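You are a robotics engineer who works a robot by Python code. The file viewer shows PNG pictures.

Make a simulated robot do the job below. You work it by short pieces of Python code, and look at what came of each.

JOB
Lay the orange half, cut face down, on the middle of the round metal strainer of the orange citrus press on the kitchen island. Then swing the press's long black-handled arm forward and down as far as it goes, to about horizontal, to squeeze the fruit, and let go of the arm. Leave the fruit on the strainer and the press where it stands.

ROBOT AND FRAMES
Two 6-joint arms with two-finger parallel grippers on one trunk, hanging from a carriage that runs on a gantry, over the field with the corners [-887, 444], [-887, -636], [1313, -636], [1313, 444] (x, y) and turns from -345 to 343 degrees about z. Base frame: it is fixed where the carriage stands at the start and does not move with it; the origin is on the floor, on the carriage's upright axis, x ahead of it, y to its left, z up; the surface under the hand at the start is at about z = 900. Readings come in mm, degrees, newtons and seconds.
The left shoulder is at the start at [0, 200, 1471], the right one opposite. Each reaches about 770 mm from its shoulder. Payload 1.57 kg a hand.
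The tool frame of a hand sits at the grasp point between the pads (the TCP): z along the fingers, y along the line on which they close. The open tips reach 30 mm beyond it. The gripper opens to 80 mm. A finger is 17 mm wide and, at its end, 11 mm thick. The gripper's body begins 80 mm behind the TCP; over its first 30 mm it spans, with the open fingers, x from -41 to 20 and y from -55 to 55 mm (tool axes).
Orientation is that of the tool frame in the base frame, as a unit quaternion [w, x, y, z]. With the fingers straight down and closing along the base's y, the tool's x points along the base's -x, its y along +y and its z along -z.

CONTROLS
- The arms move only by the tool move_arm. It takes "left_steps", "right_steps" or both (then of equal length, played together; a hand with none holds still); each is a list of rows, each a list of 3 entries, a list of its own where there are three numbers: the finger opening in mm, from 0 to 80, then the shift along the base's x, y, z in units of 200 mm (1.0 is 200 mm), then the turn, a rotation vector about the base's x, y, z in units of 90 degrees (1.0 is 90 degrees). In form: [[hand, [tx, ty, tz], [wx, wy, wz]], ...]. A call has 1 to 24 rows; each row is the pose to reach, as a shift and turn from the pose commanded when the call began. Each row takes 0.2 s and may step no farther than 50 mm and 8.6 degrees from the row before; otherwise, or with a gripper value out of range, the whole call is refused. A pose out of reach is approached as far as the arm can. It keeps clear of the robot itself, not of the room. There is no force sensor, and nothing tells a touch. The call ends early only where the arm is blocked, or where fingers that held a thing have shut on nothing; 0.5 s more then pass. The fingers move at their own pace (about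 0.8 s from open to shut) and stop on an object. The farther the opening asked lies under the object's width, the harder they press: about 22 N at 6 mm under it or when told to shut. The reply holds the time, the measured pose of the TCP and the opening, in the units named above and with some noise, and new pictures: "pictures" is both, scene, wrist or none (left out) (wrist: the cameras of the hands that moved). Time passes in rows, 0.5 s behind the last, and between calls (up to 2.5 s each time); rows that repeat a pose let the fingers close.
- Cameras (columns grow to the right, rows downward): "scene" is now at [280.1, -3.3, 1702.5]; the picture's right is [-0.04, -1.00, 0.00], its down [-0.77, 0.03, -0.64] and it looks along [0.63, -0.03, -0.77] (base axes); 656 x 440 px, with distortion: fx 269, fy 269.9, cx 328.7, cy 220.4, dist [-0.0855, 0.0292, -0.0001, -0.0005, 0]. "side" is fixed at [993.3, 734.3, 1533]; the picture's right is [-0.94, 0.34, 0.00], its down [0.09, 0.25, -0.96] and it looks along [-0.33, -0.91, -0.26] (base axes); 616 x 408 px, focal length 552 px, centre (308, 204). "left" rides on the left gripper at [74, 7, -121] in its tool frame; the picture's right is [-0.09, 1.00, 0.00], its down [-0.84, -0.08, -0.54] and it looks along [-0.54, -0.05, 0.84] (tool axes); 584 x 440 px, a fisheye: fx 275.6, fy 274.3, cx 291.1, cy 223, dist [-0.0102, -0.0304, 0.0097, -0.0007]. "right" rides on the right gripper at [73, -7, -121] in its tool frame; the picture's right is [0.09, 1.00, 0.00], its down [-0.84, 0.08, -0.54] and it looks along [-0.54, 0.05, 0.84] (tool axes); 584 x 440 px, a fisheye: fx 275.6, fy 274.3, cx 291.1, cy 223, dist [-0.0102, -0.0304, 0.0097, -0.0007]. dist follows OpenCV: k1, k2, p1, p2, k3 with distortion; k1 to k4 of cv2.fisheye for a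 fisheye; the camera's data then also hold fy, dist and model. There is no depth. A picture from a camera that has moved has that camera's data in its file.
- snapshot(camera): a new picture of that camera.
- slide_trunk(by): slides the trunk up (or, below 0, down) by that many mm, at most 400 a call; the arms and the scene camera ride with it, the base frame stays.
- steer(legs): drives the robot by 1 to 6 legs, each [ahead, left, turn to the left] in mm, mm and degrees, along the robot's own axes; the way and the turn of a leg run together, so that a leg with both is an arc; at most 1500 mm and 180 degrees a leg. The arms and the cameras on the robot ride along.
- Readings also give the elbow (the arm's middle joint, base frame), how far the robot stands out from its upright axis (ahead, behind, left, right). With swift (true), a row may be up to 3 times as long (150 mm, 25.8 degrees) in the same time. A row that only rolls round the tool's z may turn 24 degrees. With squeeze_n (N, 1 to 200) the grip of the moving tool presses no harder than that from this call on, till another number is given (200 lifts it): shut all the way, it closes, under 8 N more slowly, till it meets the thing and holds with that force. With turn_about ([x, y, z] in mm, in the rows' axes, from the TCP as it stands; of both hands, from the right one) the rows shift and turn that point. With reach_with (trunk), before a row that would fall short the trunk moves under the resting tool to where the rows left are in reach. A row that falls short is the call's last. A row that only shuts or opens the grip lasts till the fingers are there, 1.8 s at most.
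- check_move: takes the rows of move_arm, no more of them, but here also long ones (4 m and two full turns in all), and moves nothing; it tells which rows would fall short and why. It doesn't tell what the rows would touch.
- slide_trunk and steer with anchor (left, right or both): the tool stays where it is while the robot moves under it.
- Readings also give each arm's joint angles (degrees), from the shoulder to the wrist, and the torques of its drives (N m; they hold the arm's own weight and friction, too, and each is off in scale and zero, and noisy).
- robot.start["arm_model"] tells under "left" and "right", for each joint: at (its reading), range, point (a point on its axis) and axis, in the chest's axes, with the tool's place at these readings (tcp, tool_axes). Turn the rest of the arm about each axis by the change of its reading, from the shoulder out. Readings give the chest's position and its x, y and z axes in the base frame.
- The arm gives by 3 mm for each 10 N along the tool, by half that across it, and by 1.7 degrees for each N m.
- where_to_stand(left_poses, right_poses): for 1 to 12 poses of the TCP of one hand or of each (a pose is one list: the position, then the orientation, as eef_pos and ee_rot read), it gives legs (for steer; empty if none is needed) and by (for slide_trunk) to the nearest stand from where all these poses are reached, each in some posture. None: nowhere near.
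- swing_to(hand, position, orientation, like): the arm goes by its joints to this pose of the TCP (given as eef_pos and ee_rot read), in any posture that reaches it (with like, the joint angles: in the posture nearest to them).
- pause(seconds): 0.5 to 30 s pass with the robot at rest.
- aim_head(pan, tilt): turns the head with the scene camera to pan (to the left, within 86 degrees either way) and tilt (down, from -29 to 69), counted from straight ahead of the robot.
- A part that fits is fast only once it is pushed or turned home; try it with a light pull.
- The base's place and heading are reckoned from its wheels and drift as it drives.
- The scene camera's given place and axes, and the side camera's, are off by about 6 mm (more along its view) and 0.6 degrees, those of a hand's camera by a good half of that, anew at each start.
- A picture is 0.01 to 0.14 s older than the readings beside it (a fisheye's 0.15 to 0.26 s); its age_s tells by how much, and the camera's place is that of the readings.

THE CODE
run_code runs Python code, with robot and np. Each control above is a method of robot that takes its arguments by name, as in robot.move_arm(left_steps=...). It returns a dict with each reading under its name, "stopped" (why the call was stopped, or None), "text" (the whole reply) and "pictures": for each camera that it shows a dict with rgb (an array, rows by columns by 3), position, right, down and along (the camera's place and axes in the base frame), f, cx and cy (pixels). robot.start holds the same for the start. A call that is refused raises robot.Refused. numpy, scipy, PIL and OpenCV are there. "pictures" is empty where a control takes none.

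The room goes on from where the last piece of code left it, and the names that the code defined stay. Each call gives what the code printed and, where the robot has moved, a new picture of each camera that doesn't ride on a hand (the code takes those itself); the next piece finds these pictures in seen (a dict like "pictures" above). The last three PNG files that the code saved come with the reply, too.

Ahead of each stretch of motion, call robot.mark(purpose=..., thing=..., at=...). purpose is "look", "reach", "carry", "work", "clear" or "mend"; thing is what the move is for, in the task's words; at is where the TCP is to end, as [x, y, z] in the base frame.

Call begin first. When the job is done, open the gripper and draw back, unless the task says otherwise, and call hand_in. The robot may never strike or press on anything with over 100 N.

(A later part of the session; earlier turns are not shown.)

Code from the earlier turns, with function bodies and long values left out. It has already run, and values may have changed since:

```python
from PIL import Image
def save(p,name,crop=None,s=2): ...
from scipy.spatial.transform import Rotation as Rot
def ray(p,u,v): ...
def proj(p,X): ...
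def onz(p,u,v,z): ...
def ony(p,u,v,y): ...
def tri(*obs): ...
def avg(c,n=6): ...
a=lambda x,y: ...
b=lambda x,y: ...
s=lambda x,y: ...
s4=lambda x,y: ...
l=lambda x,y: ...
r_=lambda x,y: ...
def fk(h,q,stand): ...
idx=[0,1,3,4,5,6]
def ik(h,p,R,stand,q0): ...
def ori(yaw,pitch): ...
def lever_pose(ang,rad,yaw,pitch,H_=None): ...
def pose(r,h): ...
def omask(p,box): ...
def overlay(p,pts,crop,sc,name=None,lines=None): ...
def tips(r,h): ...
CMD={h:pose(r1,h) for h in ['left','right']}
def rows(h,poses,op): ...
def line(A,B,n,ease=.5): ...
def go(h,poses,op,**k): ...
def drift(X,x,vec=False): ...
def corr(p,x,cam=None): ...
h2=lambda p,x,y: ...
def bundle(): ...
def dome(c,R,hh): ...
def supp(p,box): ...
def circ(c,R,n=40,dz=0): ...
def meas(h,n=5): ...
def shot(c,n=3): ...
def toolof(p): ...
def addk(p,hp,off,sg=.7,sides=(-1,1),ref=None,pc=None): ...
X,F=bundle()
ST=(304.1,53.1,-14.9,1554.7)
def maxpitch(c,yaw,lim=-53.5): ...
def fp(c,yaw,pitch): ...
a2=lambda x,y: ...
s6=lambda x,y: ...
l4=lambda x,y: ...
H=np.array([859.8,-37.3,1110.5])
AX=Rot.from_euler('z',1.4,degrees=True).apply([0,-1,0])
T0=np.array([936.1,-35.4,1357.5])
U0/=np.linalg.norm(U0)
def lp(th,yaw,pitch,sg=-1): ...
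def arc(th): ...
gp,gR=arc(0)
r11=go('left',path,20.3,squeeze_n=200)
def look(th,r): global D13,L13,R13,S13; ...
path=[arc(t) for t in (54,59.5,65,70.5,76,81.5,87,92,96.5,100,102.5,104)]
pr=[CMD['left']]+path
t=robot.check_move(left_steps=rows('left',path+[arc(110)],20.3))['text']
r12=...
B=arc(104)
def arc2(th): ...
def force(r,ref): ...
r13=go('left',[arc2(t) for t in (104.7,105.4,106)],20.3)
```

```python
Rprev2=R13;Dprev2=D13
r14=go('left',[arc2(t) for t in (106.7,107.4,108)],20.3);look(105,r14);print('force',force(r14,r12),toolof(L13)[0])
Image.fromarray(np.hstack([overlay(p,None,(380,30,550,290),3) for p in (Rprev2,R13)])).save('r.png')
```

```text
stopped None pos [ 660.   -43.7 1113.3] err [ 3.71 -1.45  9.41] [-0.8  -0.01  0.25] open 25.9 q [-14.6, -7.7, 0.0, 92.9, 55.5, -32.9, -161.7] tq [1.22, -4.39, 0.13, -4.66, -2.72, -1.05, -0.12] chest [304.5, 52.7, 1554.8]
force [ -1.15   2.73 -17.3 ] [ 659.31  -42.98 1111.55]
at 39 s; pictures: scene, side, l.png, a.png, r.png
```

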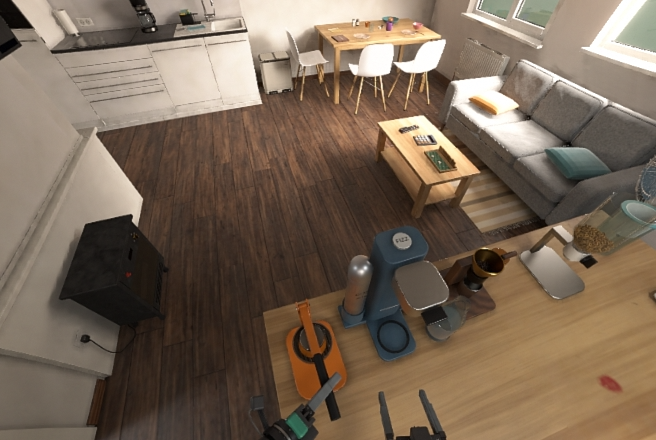

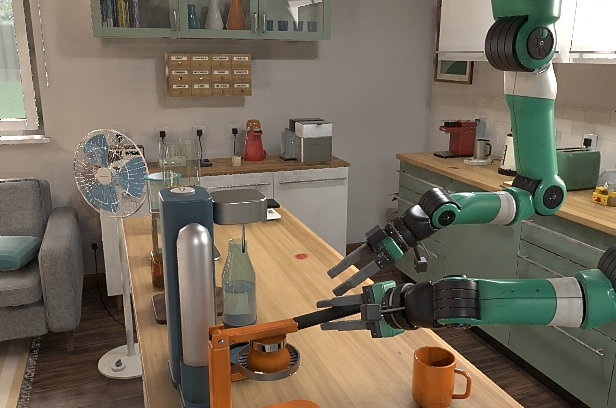

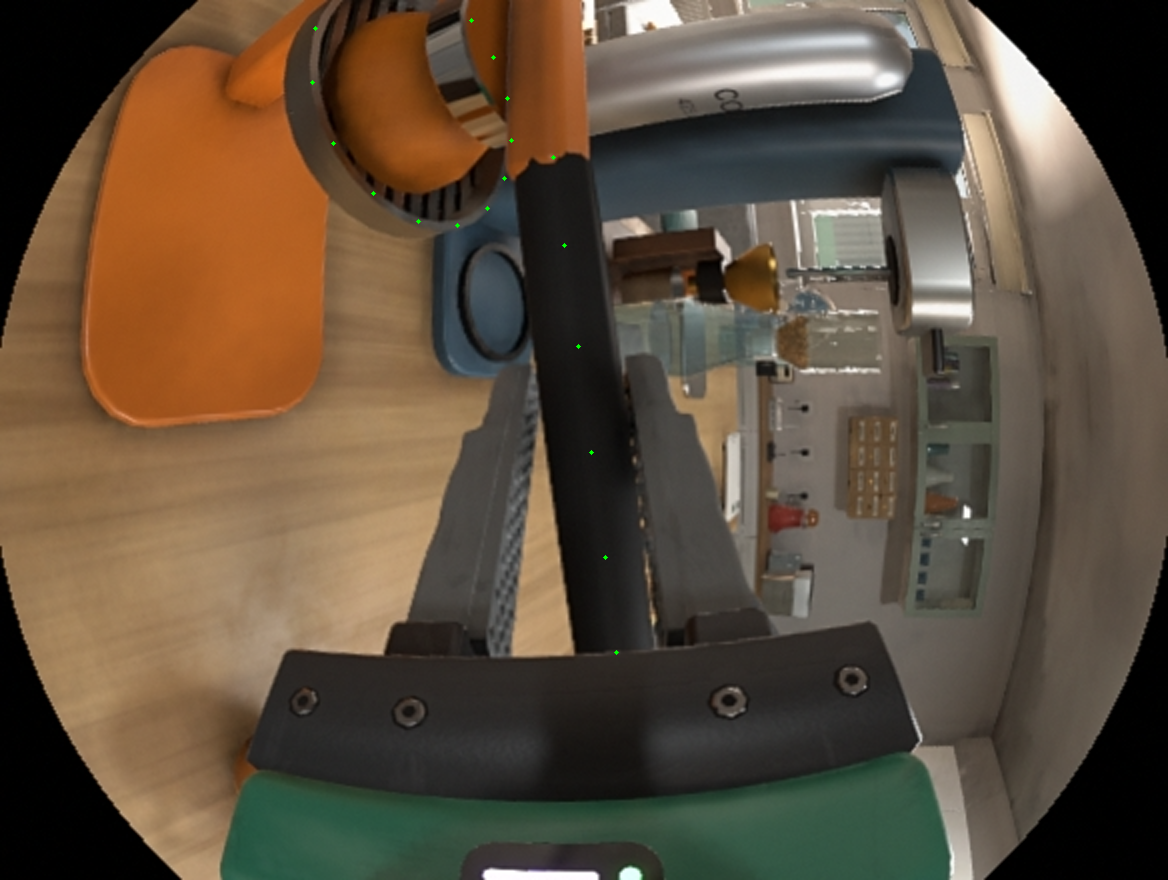

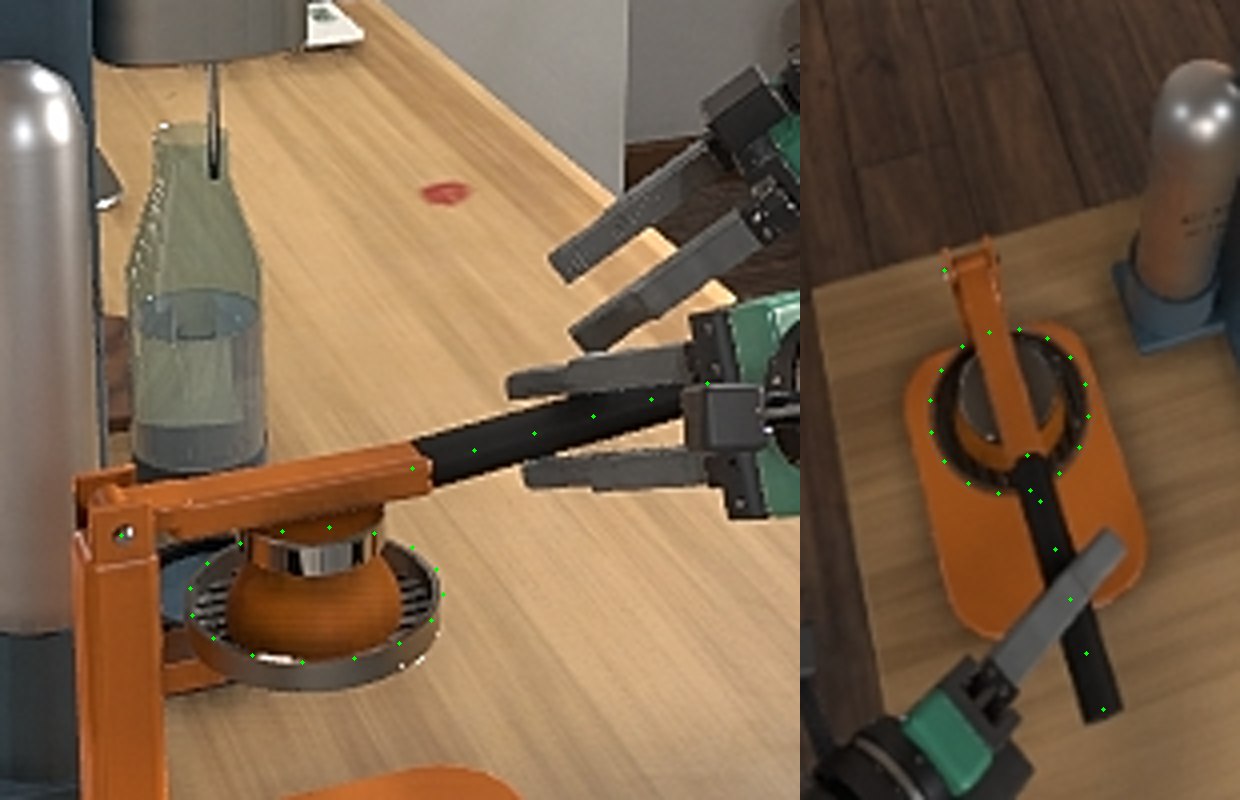

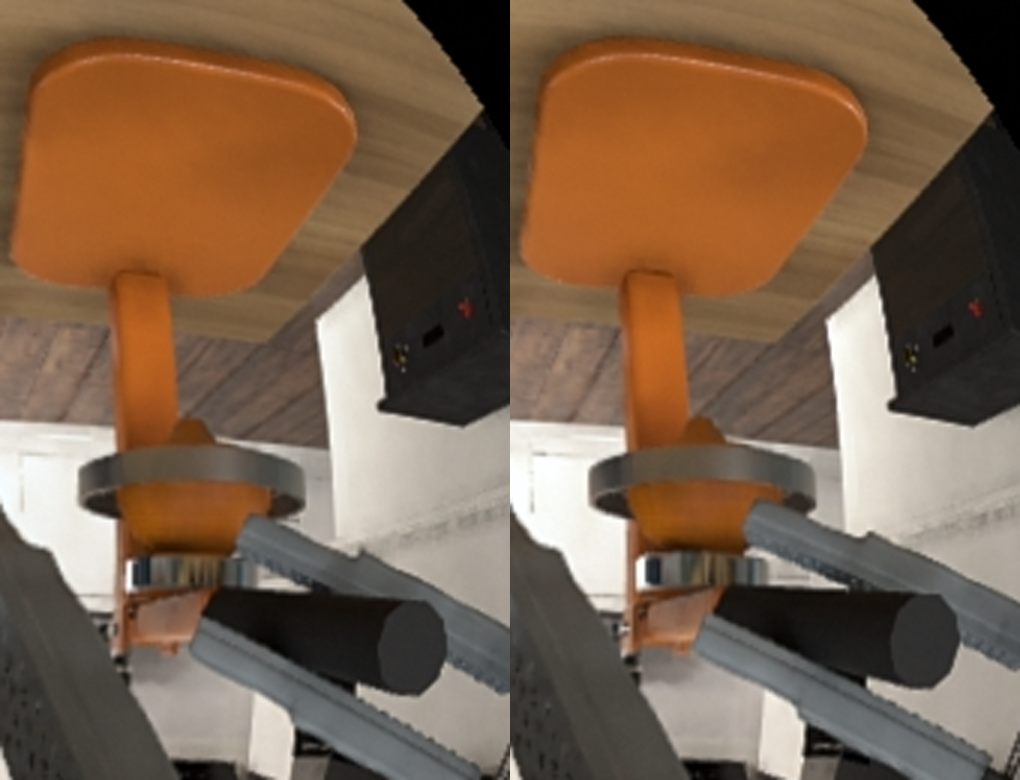

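```python
e=arc2(105);z=e[1][:,2]
path=[e,e]+[(e[0]-d*z,e[1]) for d in (10,32,62,92,112,120)]
ops=[56]*5+[80]*3
t=robot.check_move(left_steps=rows('left',path,ops))['text'];print(t)
if 'every row' in t:
    robot.mark(purpose='clear',thing="press's black-handled arm",at=path[-1][0].tolist())
    r15=go('left',path,ops);look(104.5,r15)
```

```text
left hand would fall short: row 7, 8 (row 7: joint 5 at its end (1 is at the shoulder); short by 10.0 mm and 0.0 degrees; another posture of the arm reaches the last pose; with reach_with the robot looks for a place from which the rows are in reach)
at 39 s; pictures: scene, side
```

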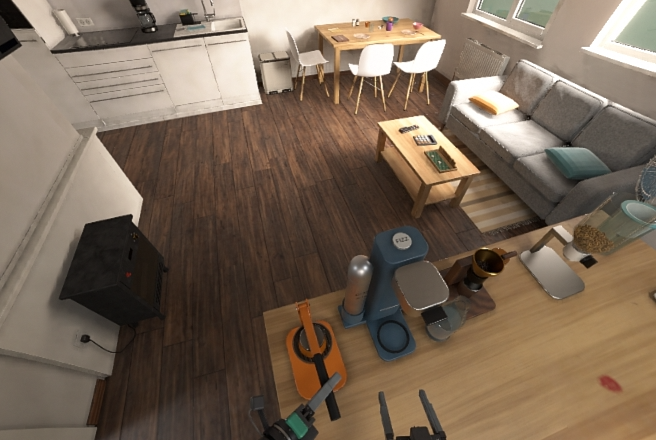

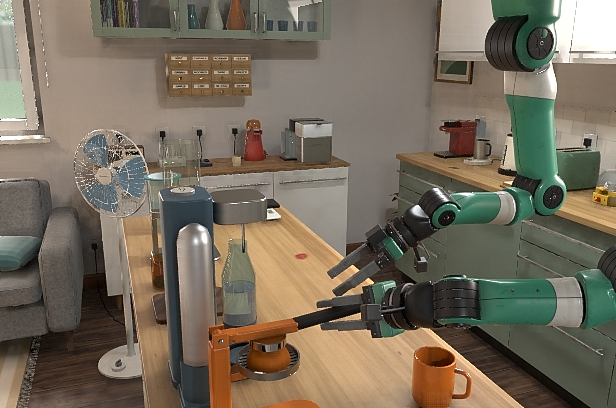

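```python
path=[e,e]+[(e[0]-d*z+np.array([0,w*2.2,-w*.8]),Rot.from_euler('z',w,degrees=True).as_matrix()@e[1]) for d,w in ((10,0),(32,0),(60,3),(88,9),(106,14),(113,16))]
ops=[20.3]+[80]*7
t=robot.check_move(left_steps=rows('left',path,ops))['text'];print(t)
if 'every row' in t:
    robot.mark(purpose='clear',thing="press's black-handled arm",at=path[-1][0].tolist())
    r15=go('left',path,ops);look(104.5,r15)
```

```text
every row is in reach
stopped None pos [ 605.7   83.5 1148.4] err [1.76 1.7  0.37] [-0.11 -0.13 -0.  ] open 79.9 q [2.7, -31.7, 0.0, 120.4, 50.5, -37.9, -154.4] tq [-0.13, 0.03, 0.08, 4.6, 0.38, 0.6, 0.06] chest [304.2, 53.1, 1554.7]
at 42 s; pictures: scene, side, l.png, r.png, a.png
```

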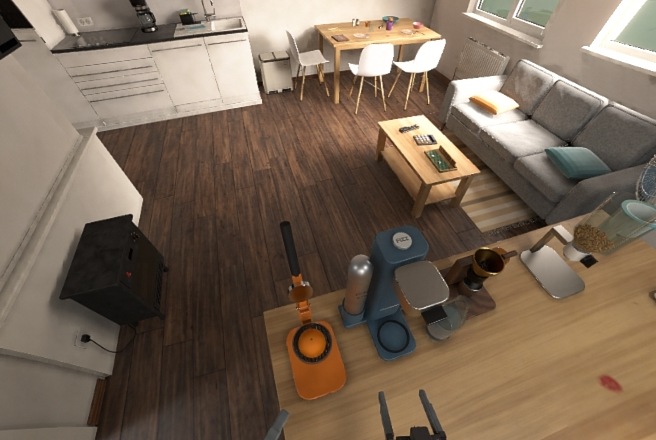

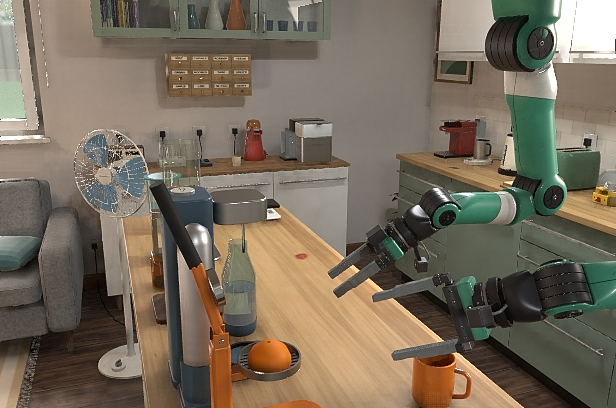

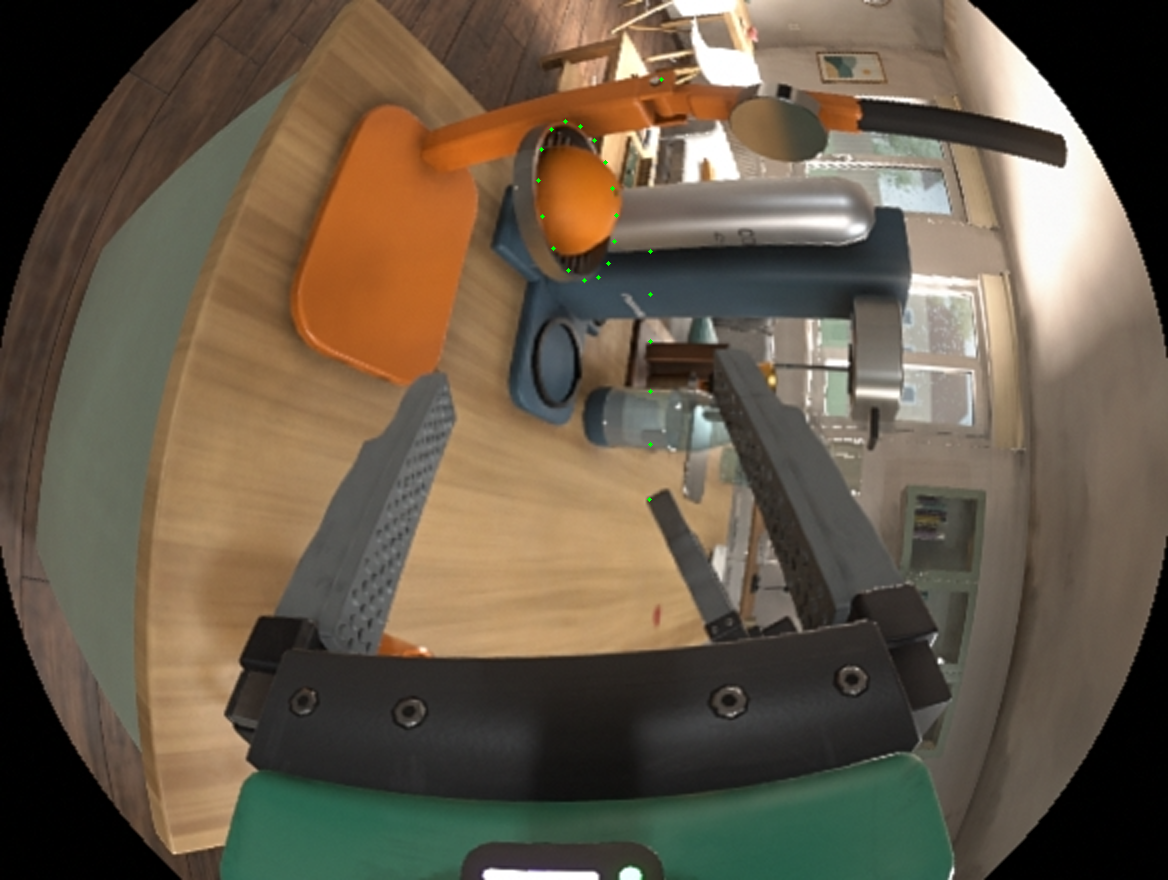

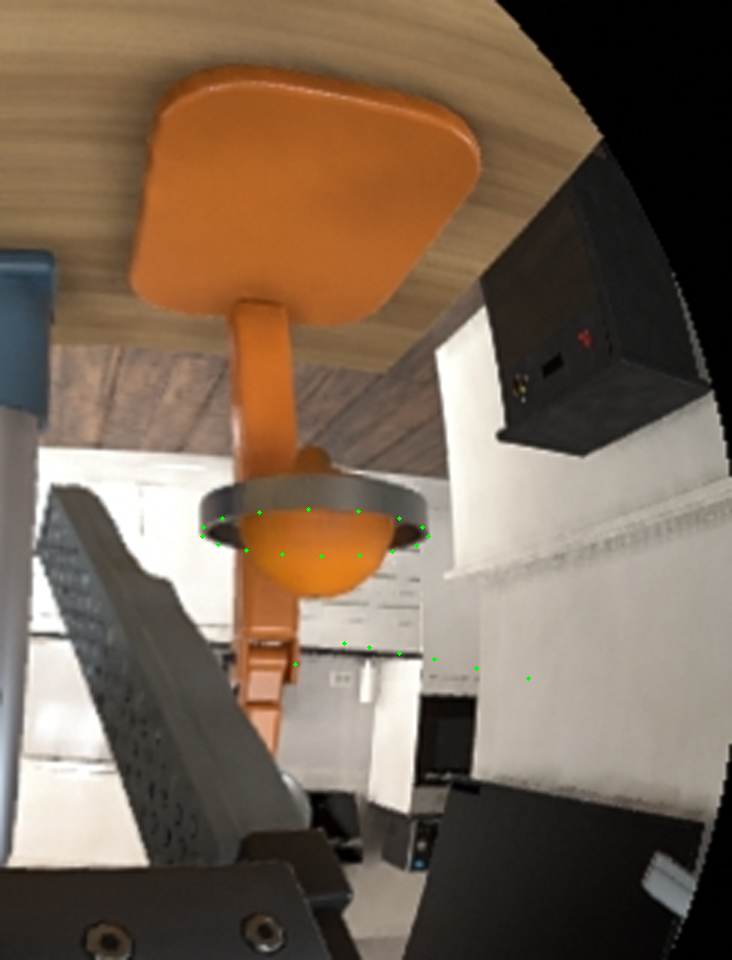

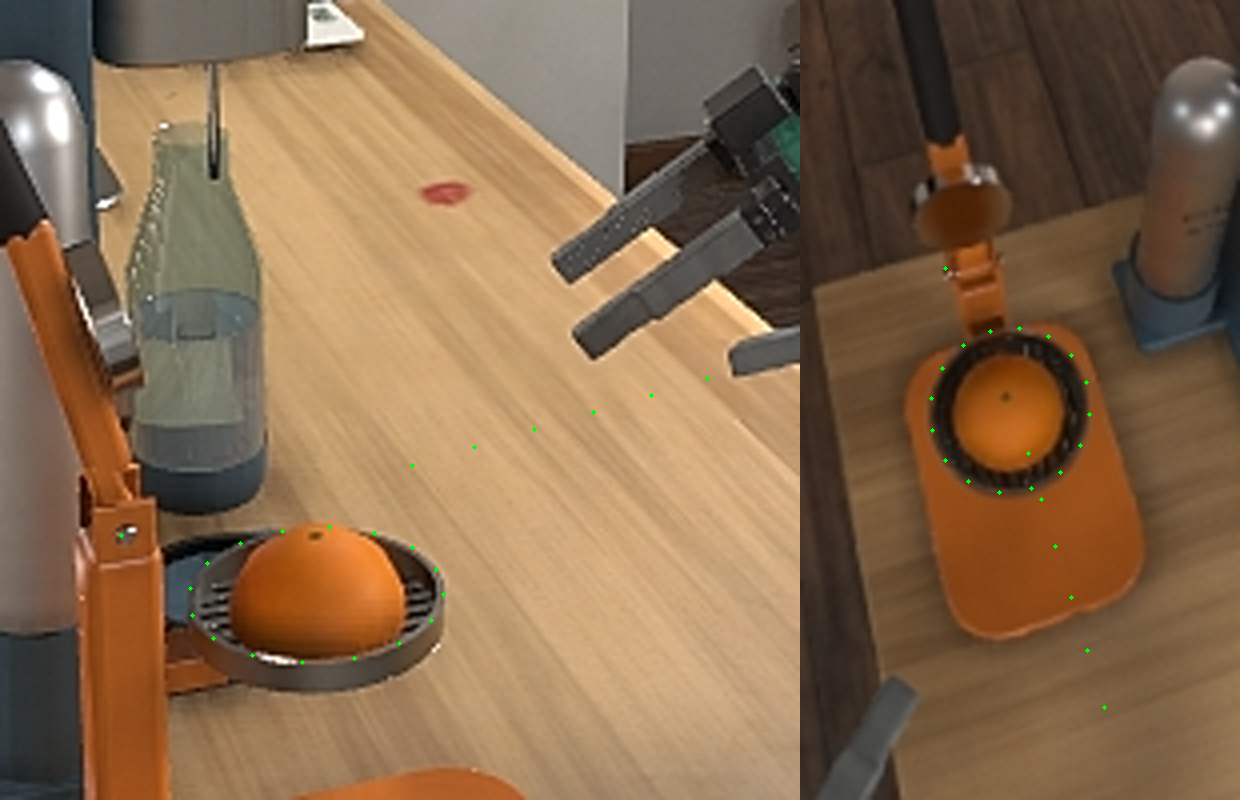

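Request:
hand_in()

```text
Handed in.
```

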